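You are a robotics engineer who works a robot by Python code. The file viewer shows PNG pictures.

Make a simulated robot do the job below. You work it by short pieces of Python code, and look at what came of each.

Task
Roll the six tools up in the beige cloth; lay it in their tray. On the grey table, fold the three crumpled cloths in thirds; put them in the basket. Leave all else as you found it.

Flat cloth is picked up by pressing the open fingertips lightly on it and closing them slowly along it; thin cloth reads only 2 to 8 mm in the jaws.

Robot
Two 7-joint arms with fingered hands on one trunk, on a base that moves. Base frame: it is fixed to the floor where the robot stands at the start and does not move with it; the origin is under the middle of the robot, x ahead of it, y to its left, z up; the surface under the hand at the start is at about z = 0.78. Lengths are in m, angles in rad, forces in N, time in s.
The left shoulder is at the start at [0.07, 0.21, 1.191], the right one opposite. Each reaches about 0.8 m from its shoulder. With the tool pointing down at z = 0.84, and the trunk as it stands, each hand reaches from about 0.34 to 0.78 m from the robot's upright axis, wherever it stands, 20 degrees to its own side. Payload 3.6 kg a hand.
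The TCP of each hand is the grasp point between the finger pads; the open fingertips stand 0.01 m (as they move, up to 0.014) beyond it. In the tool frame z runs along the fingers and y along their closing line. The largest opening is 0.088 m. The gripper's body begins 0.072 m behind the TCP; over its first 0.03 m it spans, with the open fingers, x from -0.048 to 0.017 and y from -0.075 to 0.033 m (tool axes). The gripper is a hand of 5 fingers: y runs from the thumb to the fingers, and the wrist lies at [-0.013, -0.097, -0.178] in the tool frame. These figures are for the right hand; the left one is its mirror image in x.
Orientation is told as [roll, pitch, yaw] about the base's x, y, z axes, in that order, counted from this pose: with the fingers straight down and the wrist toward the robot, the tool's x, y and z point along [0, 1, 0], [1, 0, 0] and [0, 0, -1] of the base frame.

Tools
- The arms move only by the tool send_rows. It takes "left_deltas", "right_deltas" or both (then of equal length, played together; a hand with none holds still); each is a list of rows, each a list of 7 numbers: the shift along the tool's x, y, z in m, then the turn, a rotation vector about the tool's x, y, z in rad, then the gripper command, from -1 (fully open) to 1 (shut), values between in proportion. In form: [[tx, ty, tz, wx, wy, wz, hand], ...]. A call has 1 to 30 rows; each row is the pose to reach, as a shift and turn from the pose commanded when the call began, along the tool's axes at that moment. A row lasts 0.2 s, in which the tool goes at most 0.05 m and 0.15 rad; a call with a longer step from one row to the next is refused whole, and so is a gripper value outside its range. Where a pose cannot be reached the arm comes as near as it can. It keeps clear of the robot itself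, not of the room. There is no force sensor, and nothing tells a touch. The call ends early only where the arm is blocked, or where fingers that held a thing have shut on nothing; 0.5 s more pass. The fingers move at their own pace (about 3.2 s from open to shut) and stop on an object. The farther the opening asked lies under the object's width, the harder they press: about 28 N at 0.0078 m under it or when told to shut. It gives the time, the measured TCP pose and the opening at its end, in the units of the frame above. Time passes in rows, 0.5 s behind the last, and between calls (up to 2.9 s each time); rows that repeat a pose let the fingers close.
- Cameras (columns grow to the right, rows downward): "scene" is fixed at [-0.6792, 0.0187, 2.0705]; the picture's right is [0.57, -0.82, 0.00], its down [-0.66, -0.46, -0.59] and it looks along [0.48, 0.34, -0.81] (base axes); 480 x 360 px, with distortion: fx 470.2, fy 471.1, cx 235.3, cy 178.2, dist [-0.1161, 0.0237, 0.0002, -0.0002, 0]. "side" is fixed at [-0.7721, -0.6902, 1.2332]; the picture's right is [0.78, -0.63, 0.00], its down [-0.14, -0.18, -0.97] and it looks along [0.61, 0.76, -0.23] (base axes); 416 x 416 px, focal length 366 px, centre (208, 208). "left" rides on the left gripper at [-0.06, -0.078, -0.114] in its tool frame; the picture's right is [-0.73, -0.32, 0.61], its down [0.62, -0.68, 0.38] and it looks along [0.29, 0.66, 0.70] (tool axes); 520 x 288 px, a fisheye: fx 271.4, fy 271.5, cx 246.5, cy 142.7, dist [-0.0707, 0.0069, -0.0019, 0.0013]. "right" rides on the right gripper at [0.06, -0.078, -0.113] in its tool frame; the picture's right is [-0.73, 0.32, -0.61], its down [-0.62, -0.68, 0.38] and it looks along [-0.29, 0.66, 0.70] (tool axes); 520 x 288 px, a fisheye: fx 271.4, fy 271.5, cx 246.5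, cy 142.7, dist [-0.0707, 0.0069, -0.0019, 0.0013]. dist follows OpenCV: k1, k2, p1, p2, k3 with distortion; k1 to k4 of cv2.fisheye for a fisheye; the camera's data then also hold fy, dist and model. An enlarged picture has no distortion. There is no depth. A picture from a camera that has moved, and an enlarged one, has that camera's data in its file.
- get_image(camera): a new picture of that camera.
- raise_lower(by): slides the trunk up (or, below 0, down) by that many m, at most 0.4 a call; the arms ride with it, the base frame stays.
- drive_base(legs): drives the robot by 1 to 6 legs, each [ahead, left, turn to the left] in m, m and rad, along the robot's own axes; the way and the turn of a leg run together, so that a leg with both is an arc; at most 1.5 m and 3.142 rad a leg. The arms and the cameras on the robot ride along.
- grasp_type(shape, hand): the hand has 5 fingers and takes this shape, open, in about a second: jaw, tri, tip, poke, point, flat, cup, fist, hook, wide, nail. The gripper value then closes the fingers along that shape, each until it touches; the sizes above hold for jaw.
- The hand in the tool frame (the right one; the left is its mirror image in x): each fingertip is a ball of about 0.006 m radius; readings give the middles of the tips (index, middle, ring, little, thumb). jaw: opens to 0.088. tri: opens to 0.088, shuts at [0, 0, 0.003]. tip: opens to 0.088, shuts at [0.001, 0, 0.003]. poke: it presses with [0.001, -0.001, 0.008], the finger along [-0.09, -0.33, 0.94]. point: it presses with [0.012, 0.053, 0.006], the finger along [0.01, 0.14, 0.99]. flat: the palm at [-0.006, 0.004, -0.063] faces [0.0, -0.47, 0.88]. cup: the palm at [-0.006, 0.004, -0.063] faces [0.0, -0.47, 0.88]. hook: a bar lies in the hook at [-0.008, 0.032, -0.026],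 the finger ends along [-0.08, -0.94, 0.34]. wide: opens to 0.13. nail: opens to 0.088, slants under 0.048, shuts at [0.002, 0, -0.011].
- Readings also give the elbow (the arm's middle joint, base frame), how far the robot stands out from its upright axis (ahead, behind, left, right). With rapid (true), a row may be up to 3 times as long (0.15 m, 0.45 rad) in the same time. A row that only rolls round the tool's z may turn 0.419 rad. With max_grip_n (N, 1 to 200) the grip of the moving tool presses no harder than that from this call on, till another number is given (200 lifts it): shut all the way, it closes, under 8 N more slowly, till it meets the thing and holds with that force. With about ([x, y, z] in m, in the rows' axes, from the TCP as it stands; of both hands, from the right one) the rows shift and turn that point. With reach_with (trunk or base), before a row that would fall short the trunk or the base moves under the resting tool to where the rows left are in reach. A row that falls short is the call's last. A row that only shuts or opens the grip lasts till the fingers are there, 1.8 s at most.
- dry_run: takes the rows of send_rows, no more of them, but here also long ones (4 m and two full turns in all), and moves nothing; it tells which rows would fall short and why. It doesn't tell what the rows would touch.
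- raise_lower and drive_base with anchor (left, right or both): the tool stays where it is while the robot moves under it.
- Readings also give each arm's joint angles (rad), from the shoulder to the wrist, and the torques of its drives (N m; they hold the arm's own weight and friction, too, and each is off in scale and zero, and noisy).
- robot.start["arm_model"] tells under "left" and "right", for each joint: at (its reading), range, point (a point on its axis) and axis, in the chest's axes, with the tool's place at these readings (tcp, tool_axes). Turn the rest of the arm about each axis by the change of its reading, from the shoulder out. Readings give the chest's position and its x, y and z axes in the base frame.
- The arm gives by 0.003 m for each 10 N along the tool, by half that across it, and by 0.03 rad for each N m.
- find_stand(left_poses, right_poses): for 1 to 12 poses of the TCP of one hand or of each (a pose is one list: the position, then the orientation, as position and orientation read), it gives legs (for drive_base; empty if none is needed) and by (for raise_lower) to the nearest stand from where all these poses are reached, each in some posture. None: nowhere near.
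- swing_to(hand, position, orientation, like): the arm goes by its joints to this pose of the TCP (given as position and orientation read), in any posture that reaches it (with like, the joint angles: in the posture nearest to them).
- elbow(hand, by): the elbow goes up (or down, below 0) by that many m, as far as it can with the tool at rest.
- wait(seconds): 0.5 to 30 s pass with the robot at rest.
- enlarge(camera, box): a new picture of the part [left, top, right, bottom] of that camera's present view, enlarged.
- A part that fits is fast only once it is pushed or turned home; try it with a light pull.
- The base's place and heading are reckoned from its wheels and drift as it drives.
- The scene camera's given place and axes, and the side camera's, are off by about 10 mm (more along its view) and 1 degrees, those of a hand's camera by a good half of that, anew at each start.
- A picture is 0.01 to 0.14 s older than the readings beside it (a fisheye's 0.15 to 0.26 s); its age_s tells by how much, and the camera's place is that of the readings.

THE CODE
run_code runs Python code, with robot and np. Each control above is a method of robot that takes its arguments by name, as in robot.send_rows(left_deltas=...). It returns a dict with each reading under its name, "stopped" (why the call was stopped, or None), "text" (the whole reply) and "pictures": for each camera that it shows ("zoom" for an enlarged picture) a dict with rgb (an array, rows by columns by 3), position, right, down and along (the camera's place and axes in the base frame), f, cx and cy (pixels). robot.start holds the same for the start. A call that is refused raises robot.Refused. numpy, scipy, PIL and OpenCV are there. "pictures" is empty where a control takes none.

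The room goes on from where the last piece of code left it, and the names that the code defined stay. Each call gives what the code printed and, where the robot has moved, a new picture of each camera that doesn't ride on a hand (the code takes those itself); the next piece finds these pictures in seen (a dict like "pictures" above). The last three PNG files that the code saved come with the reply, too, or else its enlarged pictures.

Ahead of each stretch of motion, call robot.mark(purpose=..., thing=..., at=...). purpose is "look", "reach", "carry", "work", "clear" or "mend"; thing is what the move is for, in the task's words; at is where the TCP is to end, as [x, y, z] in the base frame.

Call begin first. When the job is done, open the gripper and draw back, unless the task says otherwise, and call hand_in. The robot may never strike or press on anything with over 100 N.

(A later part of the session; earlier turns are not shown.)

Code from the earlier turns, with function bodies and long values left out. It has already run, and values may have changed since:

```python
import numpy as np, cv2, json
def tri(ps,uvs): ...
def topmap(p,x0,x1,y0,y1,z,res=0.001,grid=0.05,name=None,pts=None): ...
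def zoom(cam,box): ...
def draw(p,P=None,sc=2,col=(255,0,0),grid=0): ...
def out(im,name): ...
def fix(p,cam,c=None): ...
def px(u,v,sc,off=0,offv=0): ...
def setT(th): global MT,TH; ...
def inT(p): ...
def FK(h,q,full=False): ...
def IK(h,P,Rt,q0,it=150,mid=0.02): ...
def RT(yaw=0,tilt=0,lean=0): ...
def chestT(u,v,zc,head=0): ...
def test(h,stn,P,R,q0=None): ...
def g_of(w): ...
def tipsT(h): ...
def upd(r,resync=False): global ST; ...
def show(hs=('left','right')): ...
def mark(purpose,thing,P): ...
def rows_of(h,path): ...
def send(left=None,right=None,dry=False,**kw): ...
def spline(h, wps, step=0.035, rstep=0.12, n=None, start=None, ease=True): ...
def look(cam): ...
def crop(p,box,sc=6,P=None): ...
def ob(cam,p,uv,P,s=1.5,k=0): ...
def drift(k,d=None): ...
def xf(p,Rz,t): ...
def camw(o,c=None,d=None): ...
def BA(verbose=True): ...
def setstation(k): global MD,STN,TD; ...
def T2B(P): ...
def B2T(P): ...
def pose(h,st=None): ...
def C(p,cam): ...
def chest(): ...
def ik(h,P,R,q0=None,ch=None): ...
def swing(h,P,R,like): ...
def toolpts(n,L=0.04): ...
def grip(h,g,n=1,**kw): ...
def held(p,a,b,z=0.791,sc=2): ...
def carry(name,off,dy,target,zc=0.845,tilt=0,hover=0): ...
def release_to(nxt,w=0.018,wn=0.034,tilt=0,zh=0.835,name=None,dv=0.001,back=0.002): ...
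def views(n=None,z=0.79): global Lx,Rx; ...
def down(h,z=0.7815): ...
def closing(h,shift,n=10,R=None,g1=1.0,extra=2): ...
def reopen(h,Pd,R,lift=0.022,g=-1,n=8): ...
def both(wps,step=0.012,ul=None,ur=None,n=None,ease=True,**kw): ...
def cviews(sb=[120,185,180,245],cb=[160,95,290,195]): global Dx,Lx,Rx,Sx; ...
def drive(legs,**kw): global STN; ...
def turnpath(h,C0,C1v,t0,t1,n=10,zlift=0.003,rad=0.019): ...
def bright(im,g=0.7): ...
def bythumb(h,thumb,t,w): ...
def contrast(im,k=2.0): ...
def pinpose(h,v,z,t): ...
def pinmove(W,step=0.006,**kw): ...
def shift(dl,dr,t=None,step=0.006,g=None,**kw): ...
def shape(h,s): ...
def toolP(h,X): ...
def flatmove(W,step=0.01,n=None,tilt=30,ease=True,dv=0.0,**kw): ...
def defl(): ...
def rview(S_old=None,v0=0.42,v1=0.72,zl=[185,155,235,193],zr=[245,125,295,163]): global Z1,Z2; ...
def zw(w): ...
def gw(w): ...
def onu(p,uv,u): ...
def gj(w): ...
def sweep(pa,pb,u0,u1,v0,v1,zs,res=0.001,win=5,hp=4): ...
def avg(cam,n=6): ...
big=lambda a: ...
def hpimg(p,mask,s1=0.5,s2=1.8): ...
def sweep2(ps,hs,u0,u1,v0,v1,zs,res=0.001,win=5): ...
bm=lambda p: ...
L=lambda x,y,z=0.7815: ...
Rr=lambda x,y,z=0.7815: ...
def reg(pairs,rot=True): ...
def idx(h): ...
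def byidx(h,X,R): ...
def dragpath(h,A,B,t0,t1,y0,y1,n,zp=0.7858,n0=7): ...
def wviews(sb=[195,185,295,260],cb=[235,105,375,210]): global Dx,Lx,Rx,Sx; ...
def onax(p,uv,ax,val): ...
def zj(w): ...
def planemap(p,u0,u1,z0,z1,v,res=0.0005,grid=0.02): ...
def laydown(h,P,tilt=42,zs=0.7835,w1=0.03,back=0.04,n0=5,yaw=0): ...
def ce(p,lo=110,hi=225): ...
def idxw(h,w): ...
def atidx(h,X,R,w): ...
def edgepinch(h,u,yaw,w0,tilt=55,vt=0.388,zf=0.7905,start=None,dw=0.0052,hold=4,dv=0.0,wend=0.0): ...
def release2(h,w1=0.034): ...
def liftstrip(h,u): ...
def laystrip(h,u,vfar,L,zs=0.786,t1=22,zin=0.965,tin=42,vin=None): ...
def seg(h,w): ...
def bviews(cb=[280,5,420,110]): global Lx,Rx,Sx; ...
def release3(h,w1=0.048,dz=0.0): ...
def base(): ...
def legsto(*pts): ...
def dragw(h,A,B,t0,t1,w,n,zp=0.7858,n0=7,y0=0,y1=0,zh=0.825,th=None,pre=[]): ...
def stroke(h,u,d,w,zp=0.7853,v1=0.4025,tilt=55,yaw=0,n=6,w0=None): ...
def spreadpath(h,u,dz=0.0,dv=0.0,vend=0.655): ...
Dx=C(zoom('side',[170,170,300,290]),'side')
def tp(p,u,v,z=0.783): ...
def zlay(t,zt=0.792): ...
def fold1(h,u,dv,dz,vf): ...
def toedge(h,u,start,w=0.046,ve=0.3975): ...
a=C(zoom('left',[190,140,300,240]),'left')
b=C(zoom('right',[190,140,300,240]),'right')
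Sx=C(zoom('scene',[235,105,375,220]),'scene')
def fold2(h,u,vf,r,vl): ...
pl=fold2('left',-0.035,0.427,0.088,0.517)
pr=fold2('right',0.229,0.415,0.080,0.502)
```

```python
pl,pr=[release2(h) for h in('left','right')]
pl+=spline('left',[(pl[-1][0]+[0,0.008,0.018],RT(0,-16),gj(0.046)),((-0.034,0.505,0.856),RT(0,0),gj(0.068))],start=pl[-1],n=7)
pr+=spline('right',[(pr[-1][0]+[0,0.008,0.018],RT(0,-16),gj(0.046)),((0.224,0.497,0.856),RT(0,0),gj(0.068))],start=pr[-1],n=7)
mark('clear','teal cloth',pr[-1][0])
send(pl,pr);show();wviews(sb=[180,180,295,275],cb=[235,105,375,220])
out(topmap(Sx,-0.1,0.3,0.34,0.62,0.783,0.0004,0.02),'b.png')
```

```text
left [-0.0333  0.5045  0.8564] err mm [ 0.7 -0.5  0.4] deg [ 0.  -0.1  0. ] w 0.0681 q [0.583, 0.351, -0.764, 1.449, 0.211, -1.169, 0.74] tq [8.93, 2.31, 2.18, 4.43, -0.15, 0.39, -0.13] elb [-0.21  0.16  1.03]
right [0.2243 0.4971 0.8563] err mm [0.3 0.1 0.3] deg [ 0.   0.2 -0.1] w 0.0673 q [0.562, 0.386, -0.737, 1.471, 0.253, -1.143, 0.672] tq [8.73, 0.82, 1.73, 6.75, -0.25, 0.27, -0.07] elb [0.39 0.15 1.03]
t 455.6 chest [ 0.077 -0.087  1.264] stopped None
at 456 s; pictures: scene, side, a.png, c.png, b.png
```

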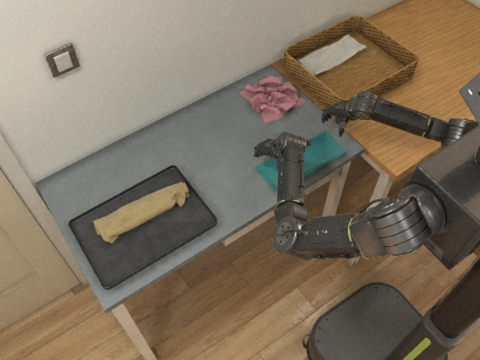

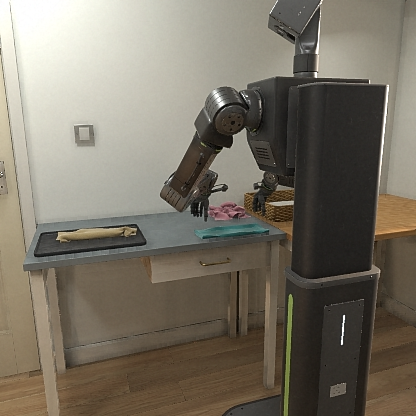

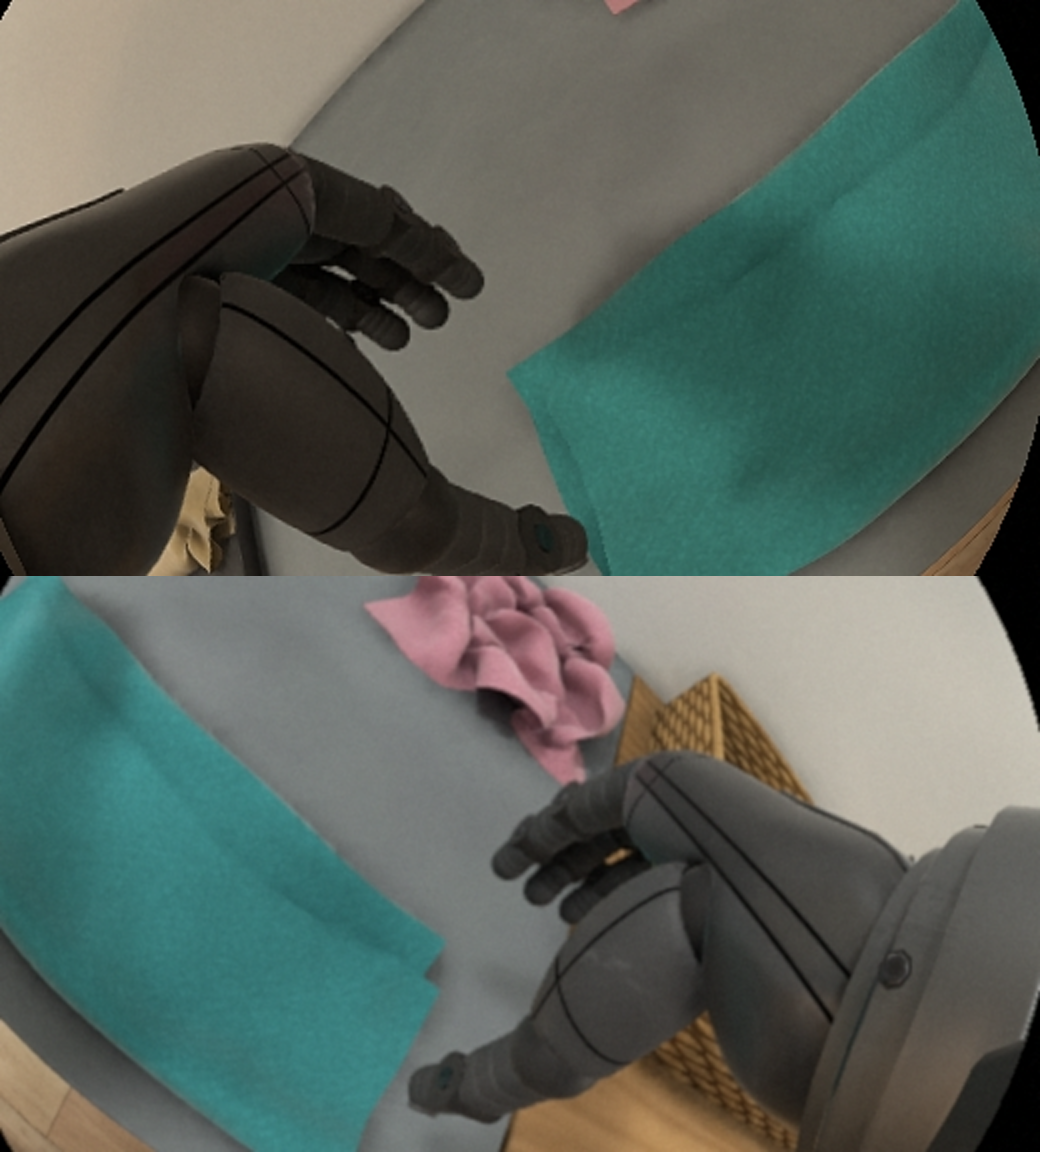

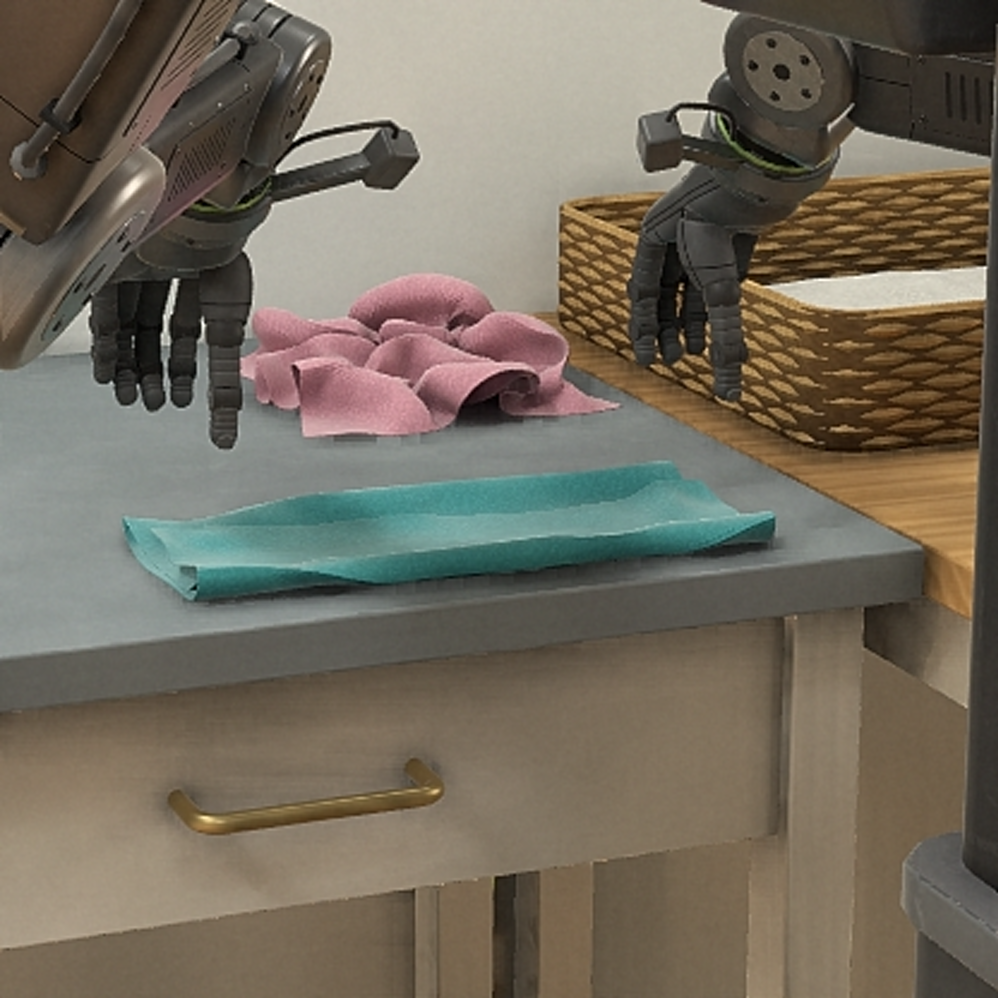

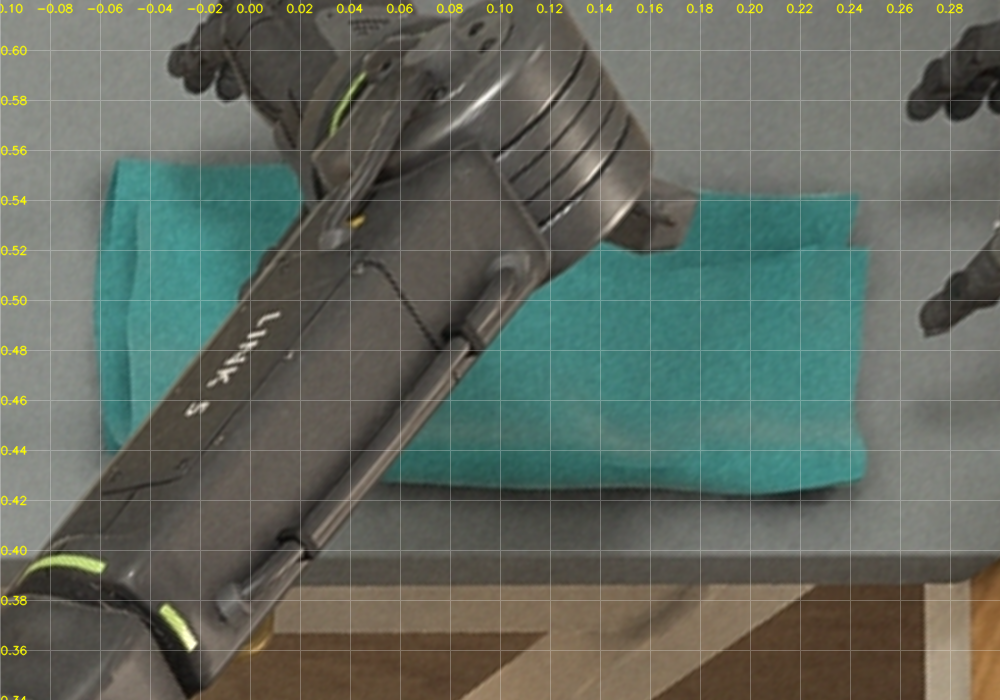

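```python
al,bl=dragw('left',(-0.026,0.4705),(-0.026,0.4035),10,55,0.080,11,zp=0.7858,n0=8,th=5)
ar,br=dragw('right',(0.219,0.4585),(0.219,0.4035),14,55,0.080,11,zp=0.7862,n0=8,th=7)
print([(p[0]+p[1]@np.array([0,-0.046,0.001])).round(3).tolist() for p in (al+bl)[2:11]])
print(send(al+bl,ar+br,dry=True)[:60])
mark('reach','teal cloth',br[-1][0])
send(al+bl,ar+br);show();wviews(sb=[180,180,295,275],cb=[235,105,375,220])
out(topmap(Sx,-0.1,0.3,0.32,0.56,0.783,0.0004,0.02),'b.png');print(tipsT('left').round(4),tipsT('right').round(4))
```

```text
[[-0.032, 0.4, 0.843], [-0.031, 0.383, 0.832], [-0.031, 0.377, 0.82], [-0.031, 0.377, 0.801], [-0.031, 0.378, 0.781], [-0.031, 0.38, 0.772], [-0.031, 0.377, 0.769], [-0.031, 0.373, 0.763], [-0.031, 0.368, 0.755]]
every row is in reach
left fingertips at the last pose, as n
left [-0.0299  0.3743  0.7517] err mm [ 1.1 -0.3  1.9] deg [0.3 0.1 0. ] w 0.0795 q [0.045, 0.297, -0.937, 1.148, -1.843, -1.011, 2.361] tq [1.91, 1.13, -0.32, 2.51, 0.07, 0.21, -0.09] elb [-0.2   0.02  0.96]
right [0.2239 0.3736 0.7507] err mm [-0.1 -1.   0.5] deg [ 0.1 -0.2  0.3] w 0.0781 q [-0.01, 0.312, -0.792, 1.164, -2.007, -0.89, 2.466] tq [1.38, 0.42, -1.37, 4.8, -0.16, -0.14, -0.11] elb [ 0.36 -0.01  0.97]
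t 460.0 chest [ 0.077 -0.09   1.264] stopped None
[[-0.0244  0.4028  0.7879]
 [-0.0386  0.4029  0.7879]
 [-0.0536  0.4014  0.7891]
 [-0.0661  0.388   0.7974]
 [-0.0297  0.3487  0.7117]] [[0.2181 0.4026 0.7874]
 [0.2319 0.4013 0.7862]
 [0.2465 0.4004 0.7884]
 [0.2601 0.3874 0.7972]
 [0.2231 0.3483 0.7112]]
at 460 s; pictures: scene, side, a.png, c.png, b.png
```

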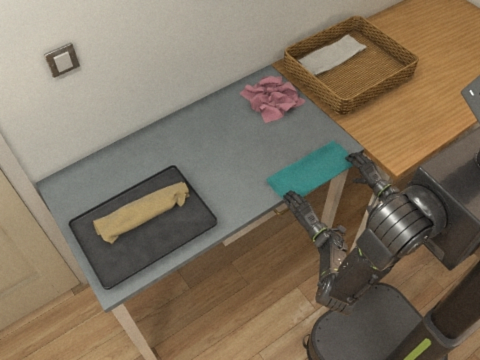

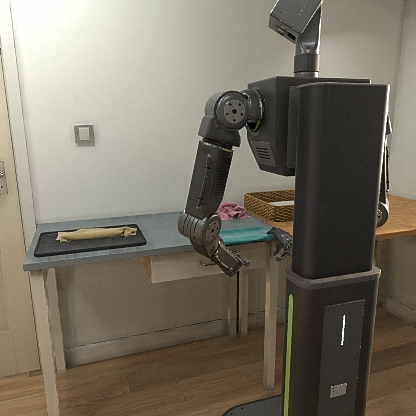

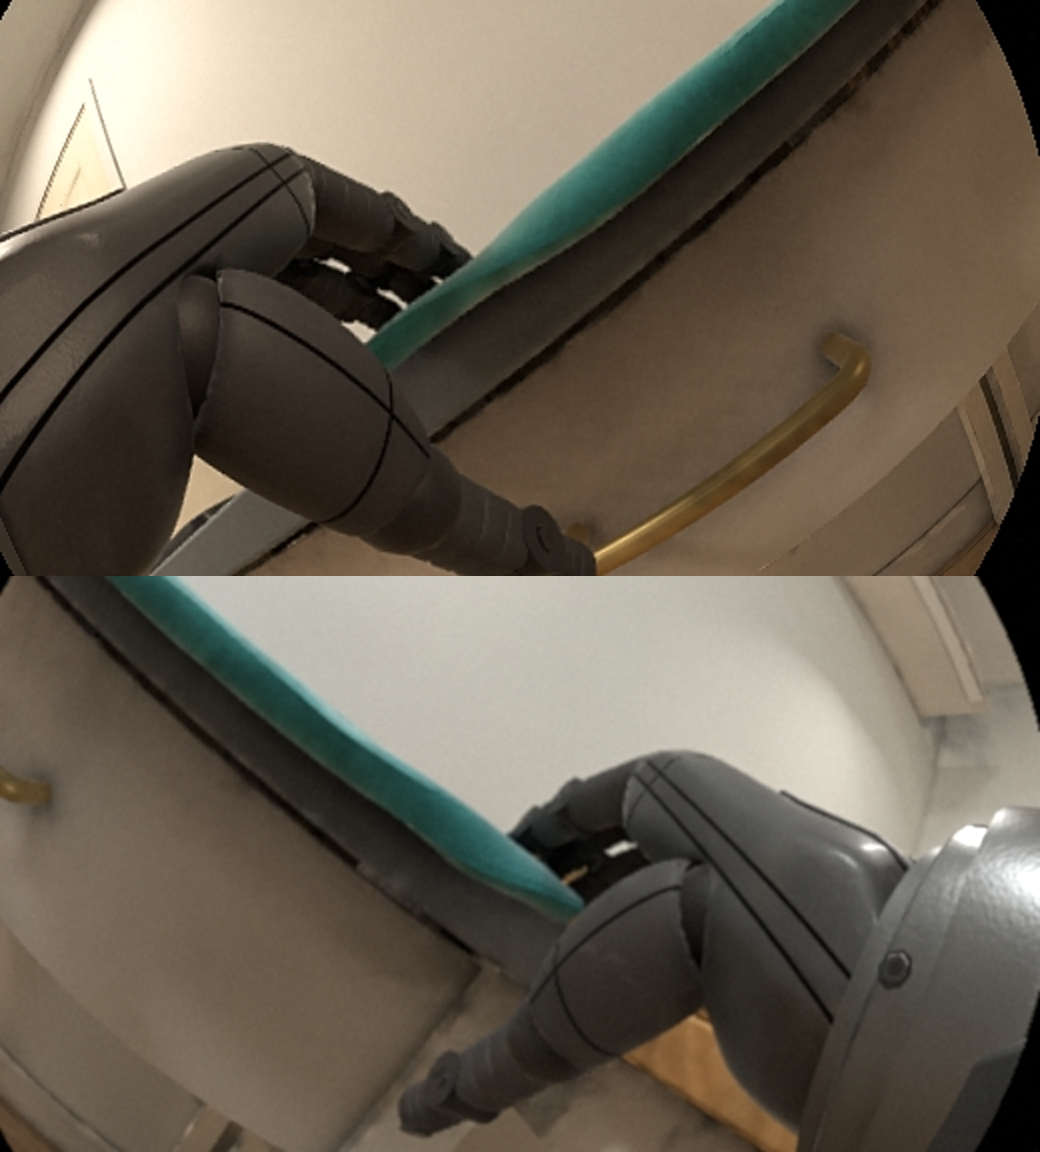

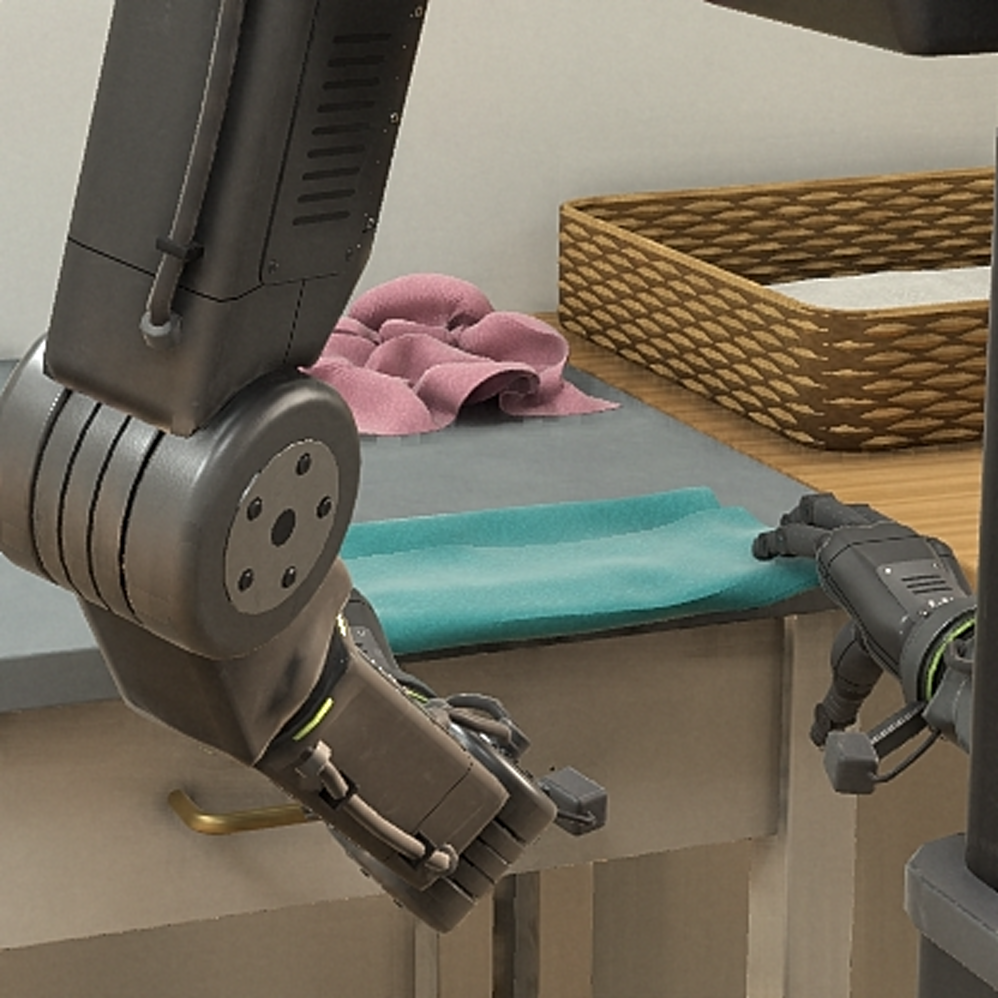

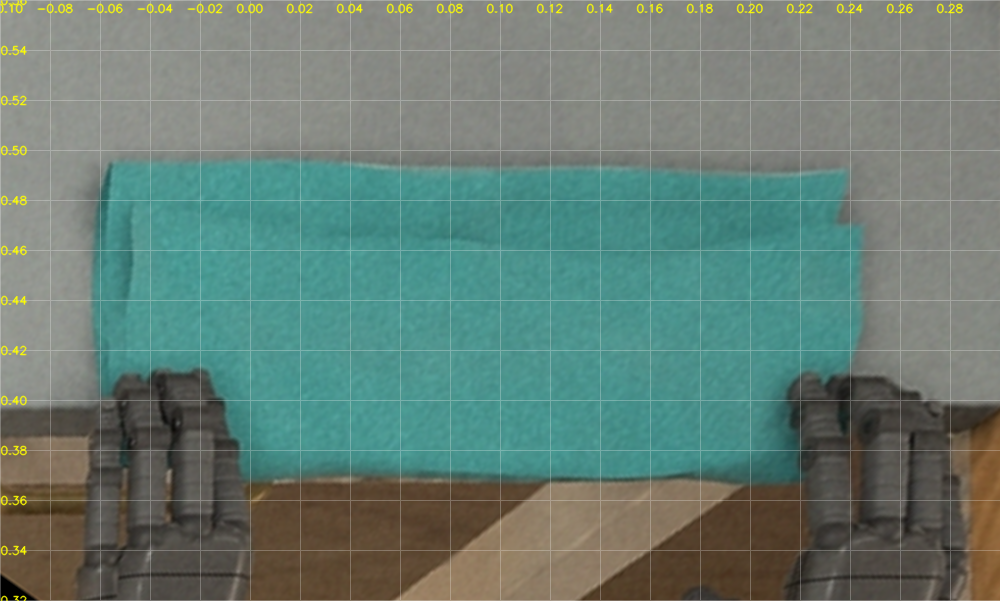

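```python
pl=edgepinch('left',-0.031,0,0.080,vt=0.3885,zf=0.7935,dv=0.001,hold=3);pr=edgepinch('right',0.222,0,0.080,vt=0.3885,zf=0.7945,dv=0.001,hold=3)
print([(p[0]+p[1]@np.array([0,-(1-p[2])*0.022-0.006,0.001])).round(3).tolist() for p in pl[:10]])
mark('reach','teal cloth',pr[-1][0])
send(pl,pr,max_grip_n=12);show();wviews(sb=[180,180,295,275],cb=[235,105,375,220])
out(topmap(Sx,-0.1,0.3,0.32,0.56,0.783,0.0004,0.02),'b.png');print(tipsT('left').round(4),tipsT('right').round(4))
```

```text
[[-0.031, 0.348, 0.719], [-0.031, 0.35, 0.723], [-0.031, 0.354, 0.727], [-0.031, 0.36, 0.731], [-0.031, 0.366, 0.736], [-0.031, 0.373, 0.74], [-0.031, 0.38, 0.744], [-0.031, 0.385, 0.749], [-0.031, 0.387, 0.753], [-0.031, 0.388, 0.757]]
left [-0.0307  0.387   0.787 ] err mm [ 0.3 -0.3  0.3] deg [0.1 0.1 0.1] w 0.0048 q [0.019, 0.349, -0.885, 1.339, -1.759, -0.934, 2.215] tq [3.92, 1.34, 0.74, 3.96, -0.26, -0.16, -0.1] elb [-0.21  0.01  0.97]
right [0.2222 0.3872 0.7879] err mm [ 0.2 -0.1  0.2] deg [ 0.  -0.1  0.1] w 0.0033 q [-0.045, 0.349, -0.733, 1.356, -1.913, -0.792, 2.311] tq [2.95, 0.56, -0.49, 6.12, -0.32, -0.47, -0.05] elb [ 0.38 -0.02  0.97]
t 465.1 chest [ 0.077 -0.089  1.264] stopped None
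[[-0.0255  0.3936  0.7908]
 [-0.0399  0.3936  0.7908]
 [-0.0528  0.3904  0.7895]
 [-0.067   0.3811  0.7957]
 [-0.0296  0.3843  0.7817]] [[0.2174 0.3924 0.7907]
 [0.2306 0.3916 0.7896]
 [0.2452 0.3866 0.7882]
 [0.2586 0.3972 0.8202]
 [0.2208 0.385  0.7809]]
at 465 s; pictures: scene, side, a.png, c.png, b.png
```

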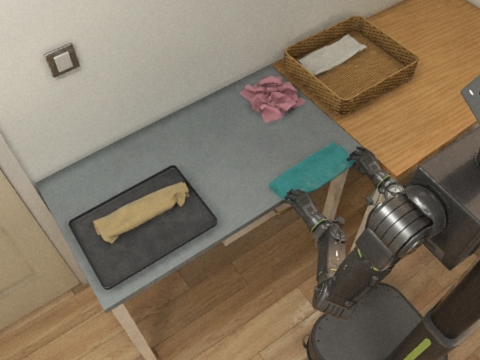

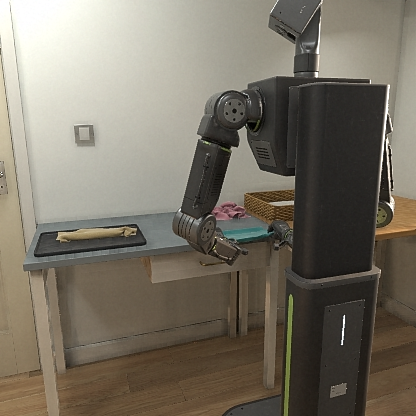

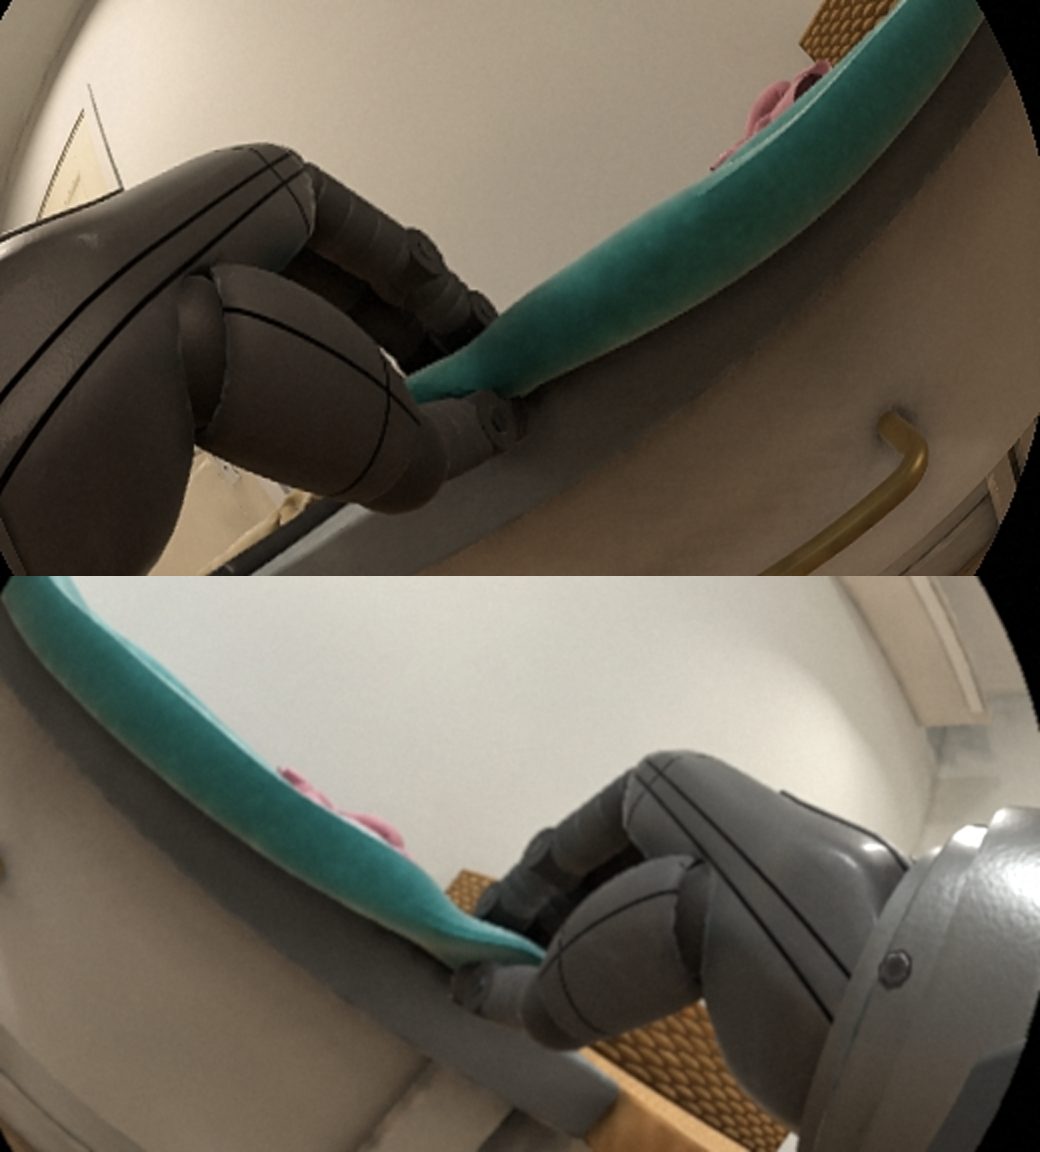

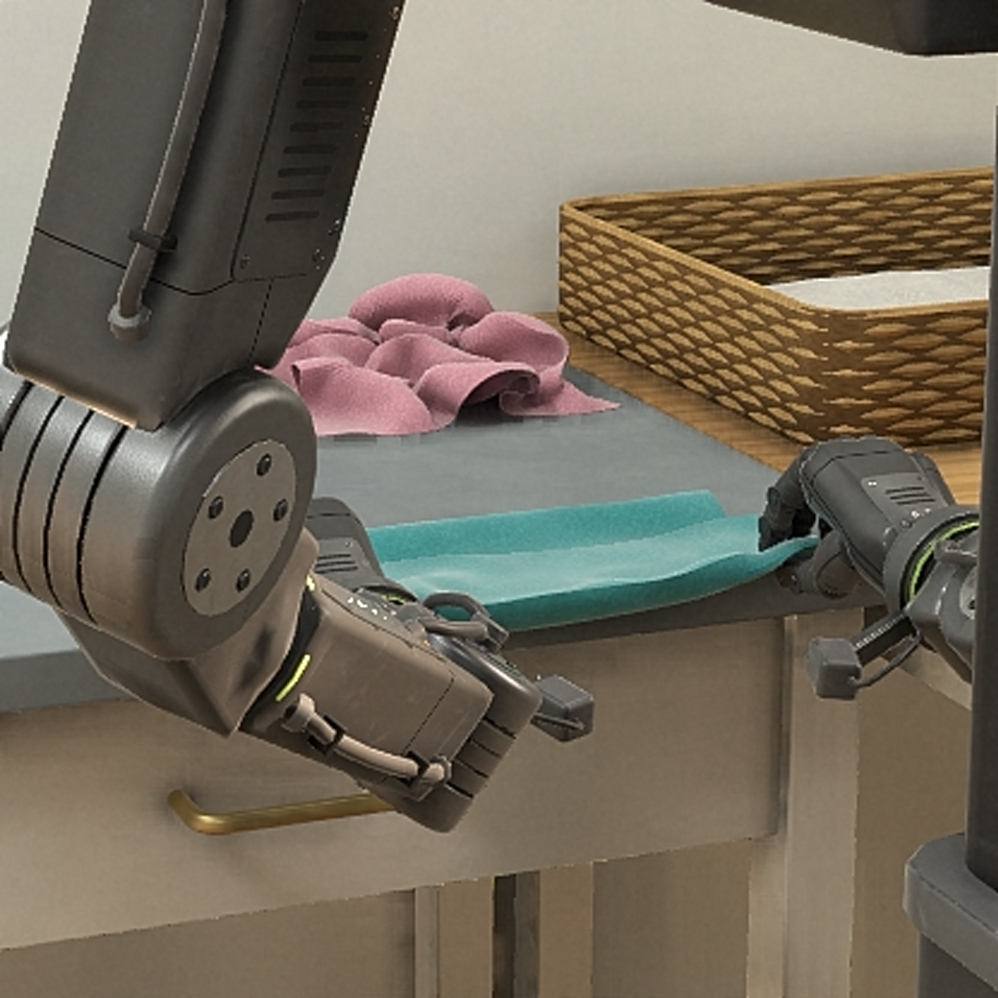

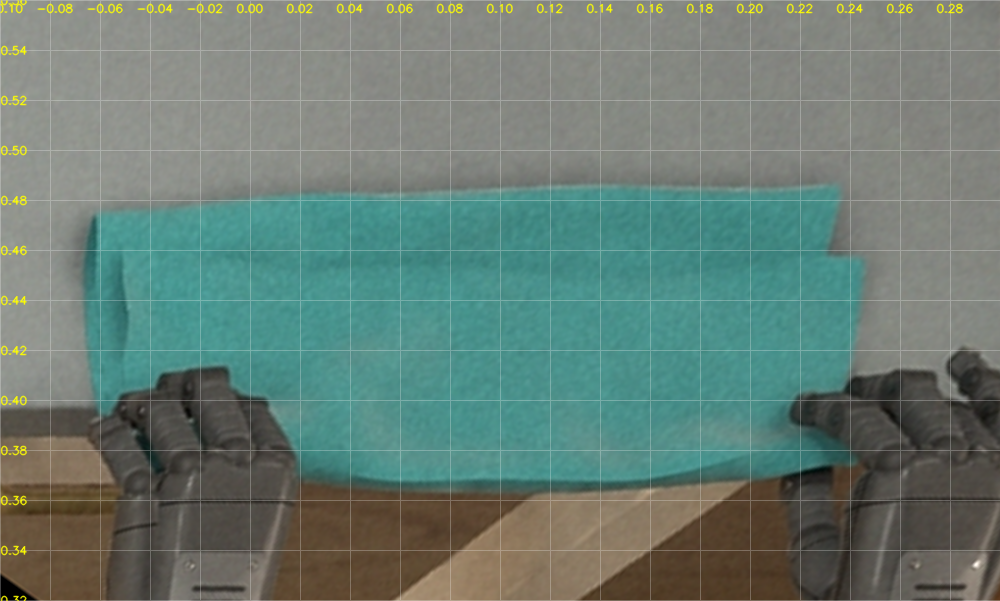

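```python
pl=liftstrip('left',-0.032);pr=liftstrip('right',0.222)
mark('carry','teal cloth',(0.669,0.69,0.80))
send(pl,pr);show();wviews(sb=[180,150,295,265],cb=[235,85,375,210])
s1=C(zoom('scene',[262,135,302,170]),'scene');out(draw(s1,None,2),'a.png')
```

```text
left [-0.0311  0.4743  0.9756] err mm [ 0.9 -0.7  0.6] deg [0.3 0.2 0.2] w 0.0052 q [0.206, 0.426, -0.677, 1.946, -0.707, -0.88, 1.131] tq [6.07, 2.21, 1.86, 4.65, -0.46, 0.34, -0.03] elb [-0.24  0.07  0.99]
right [0.222  0.4745 0.9748] err mm [-0.  -0.5 -0.2] deg [0.1 0.1 0.3] w 0.0033 q [0.147, 0.41, -0.552, 1.946, -0.611, -0.744, 1.014] tq [5.86, 1.32, 0.8, 7.61, -0.49, 0.26, -0.01] elb [0.4  0.04 0.98]
t 468.1 chest [ 0.077 -0.088  1.264] stopped None
at 468 s; pictures: scene, side, b.png, c.png, a.png
```

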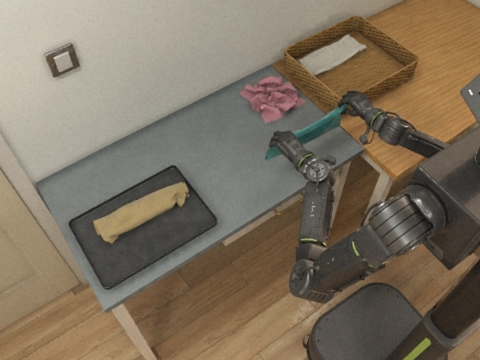

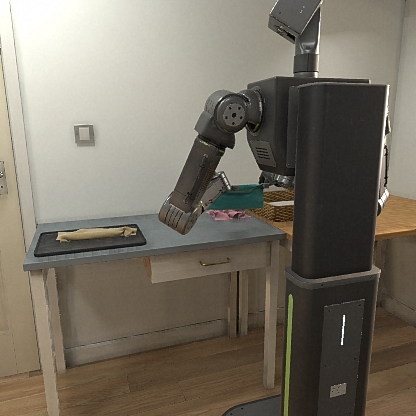

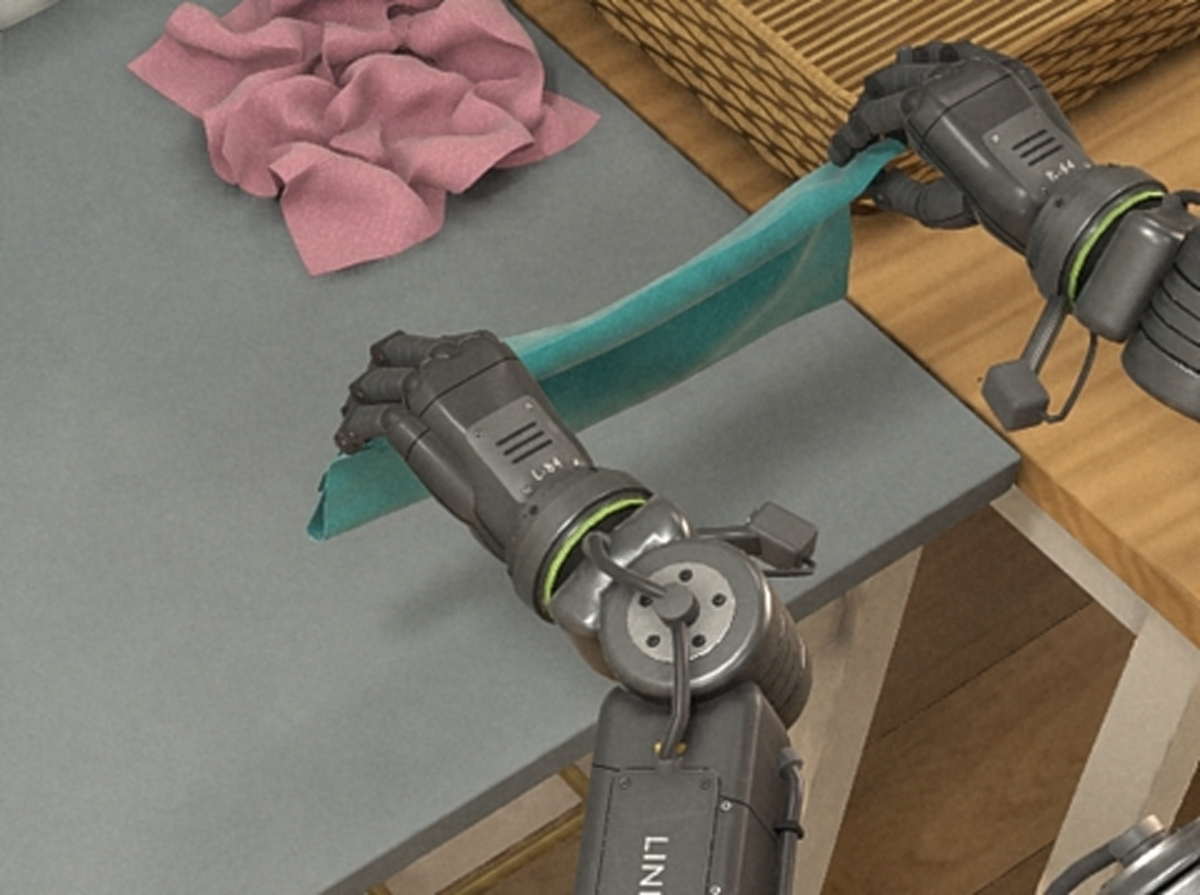

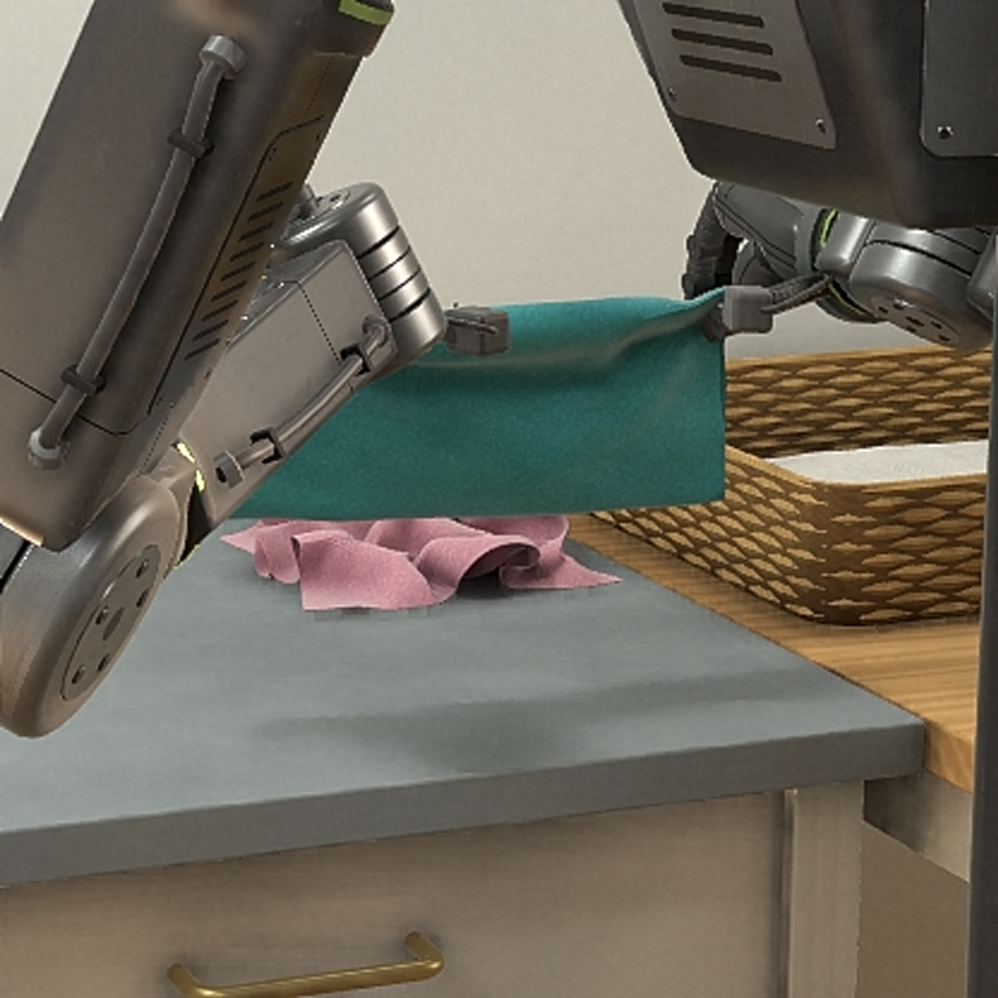

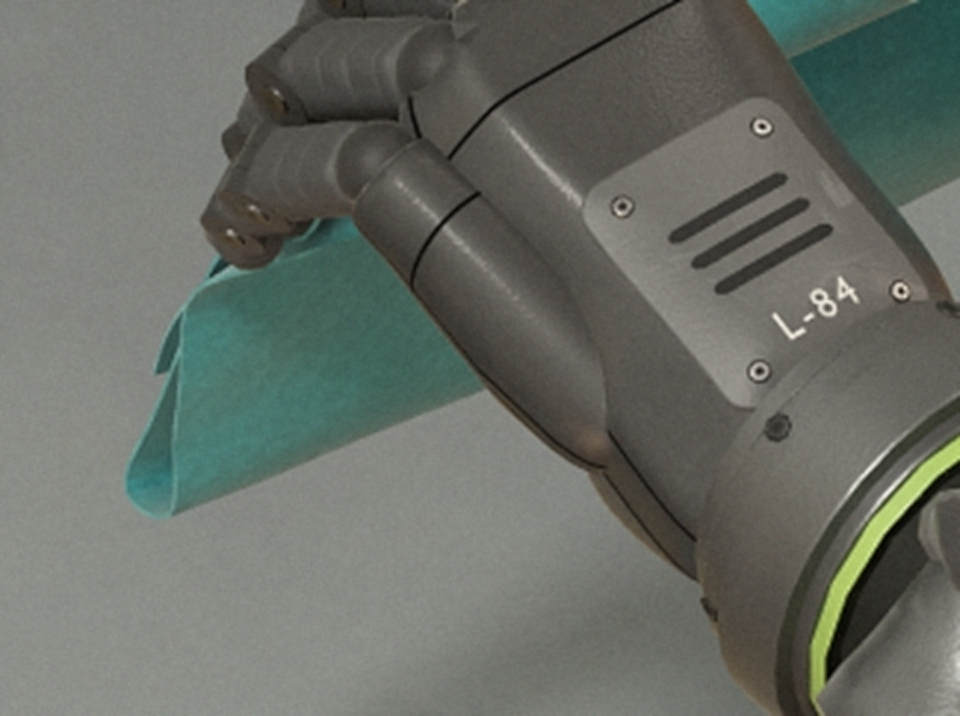

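```python
br_=tri([Sx,Dx],[px(848,298,2.5),px(723,499,2.4)]);print(br_,[np.ravel(onax(s1,px(157,517,2),0,u)).round(4).tolist() for u in (-0.066,-0.062)],onax(Dx,px(235,517,2.4),1,0.485),onax(Dx,px(480,517,2.4),1,0.48))
assert br_[0][2]>0.868
offR=br_[0]-pose('right')[0];print(offR)
drive(legsto((0.531,0.02)));print(base());show()
T={h:tipsT(h) for h in('left','right')}
P=np.vstack([T['left'],T['right'],pose('right')[0]+offR])
s1=C(zoom('scene',[345,25,435,95]),'scene');d1=C(zoom('side',[285,155,355,225]),'side')
out(draw(s1,P,2.5),'a.png');out(draw(d1,P,2.4),'b.png')
```

```text
(array([0.22955391, 0.4681558 , 0.88298462]), [0.001, 0.001]) [[-0.066, 0.4869, 0.8992], [-0.062, 0.4918, 0.891]] [-0.0195  0.485   0.891 ] [0.1039 0.48   0.8815]
[ 0.00759084 -0.00639181 -0.09181538]
(np.float64(0.5408514035995179), np.float64(0.02057506475347865), np.float64(-0.006216952469630567))
left [0.4232 0.587  0.975 ] err mm [0. 0. 0.] deg [0. 0. 0.] w 0.0052 q [0.208, 0.433, -0.677, 1.946, -0.691, -0.874, 1.129] tq [6.31, 2.31, 1.87, 4.94, -0.38, 0.28, -0.08] elb [0.22 0.18 0.99]
right [0.6762 0.5913 0.9746] err mm [0. 0. 0.] deg [0. 0. 0.] w 0.0033 q [0.147, 0.41, -0.552, 1.946, -0.613, -0.742, 1.016] tq [5.81, 1.1, 0.63, 7.61, -0.49, 0.26, 0.0] elb [0.86 0.16 0.98]
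t 471.7 chest [0.541 0.026 1.264] stopped None
at 472 s; pictures: scene, side, a.png, b.png
```

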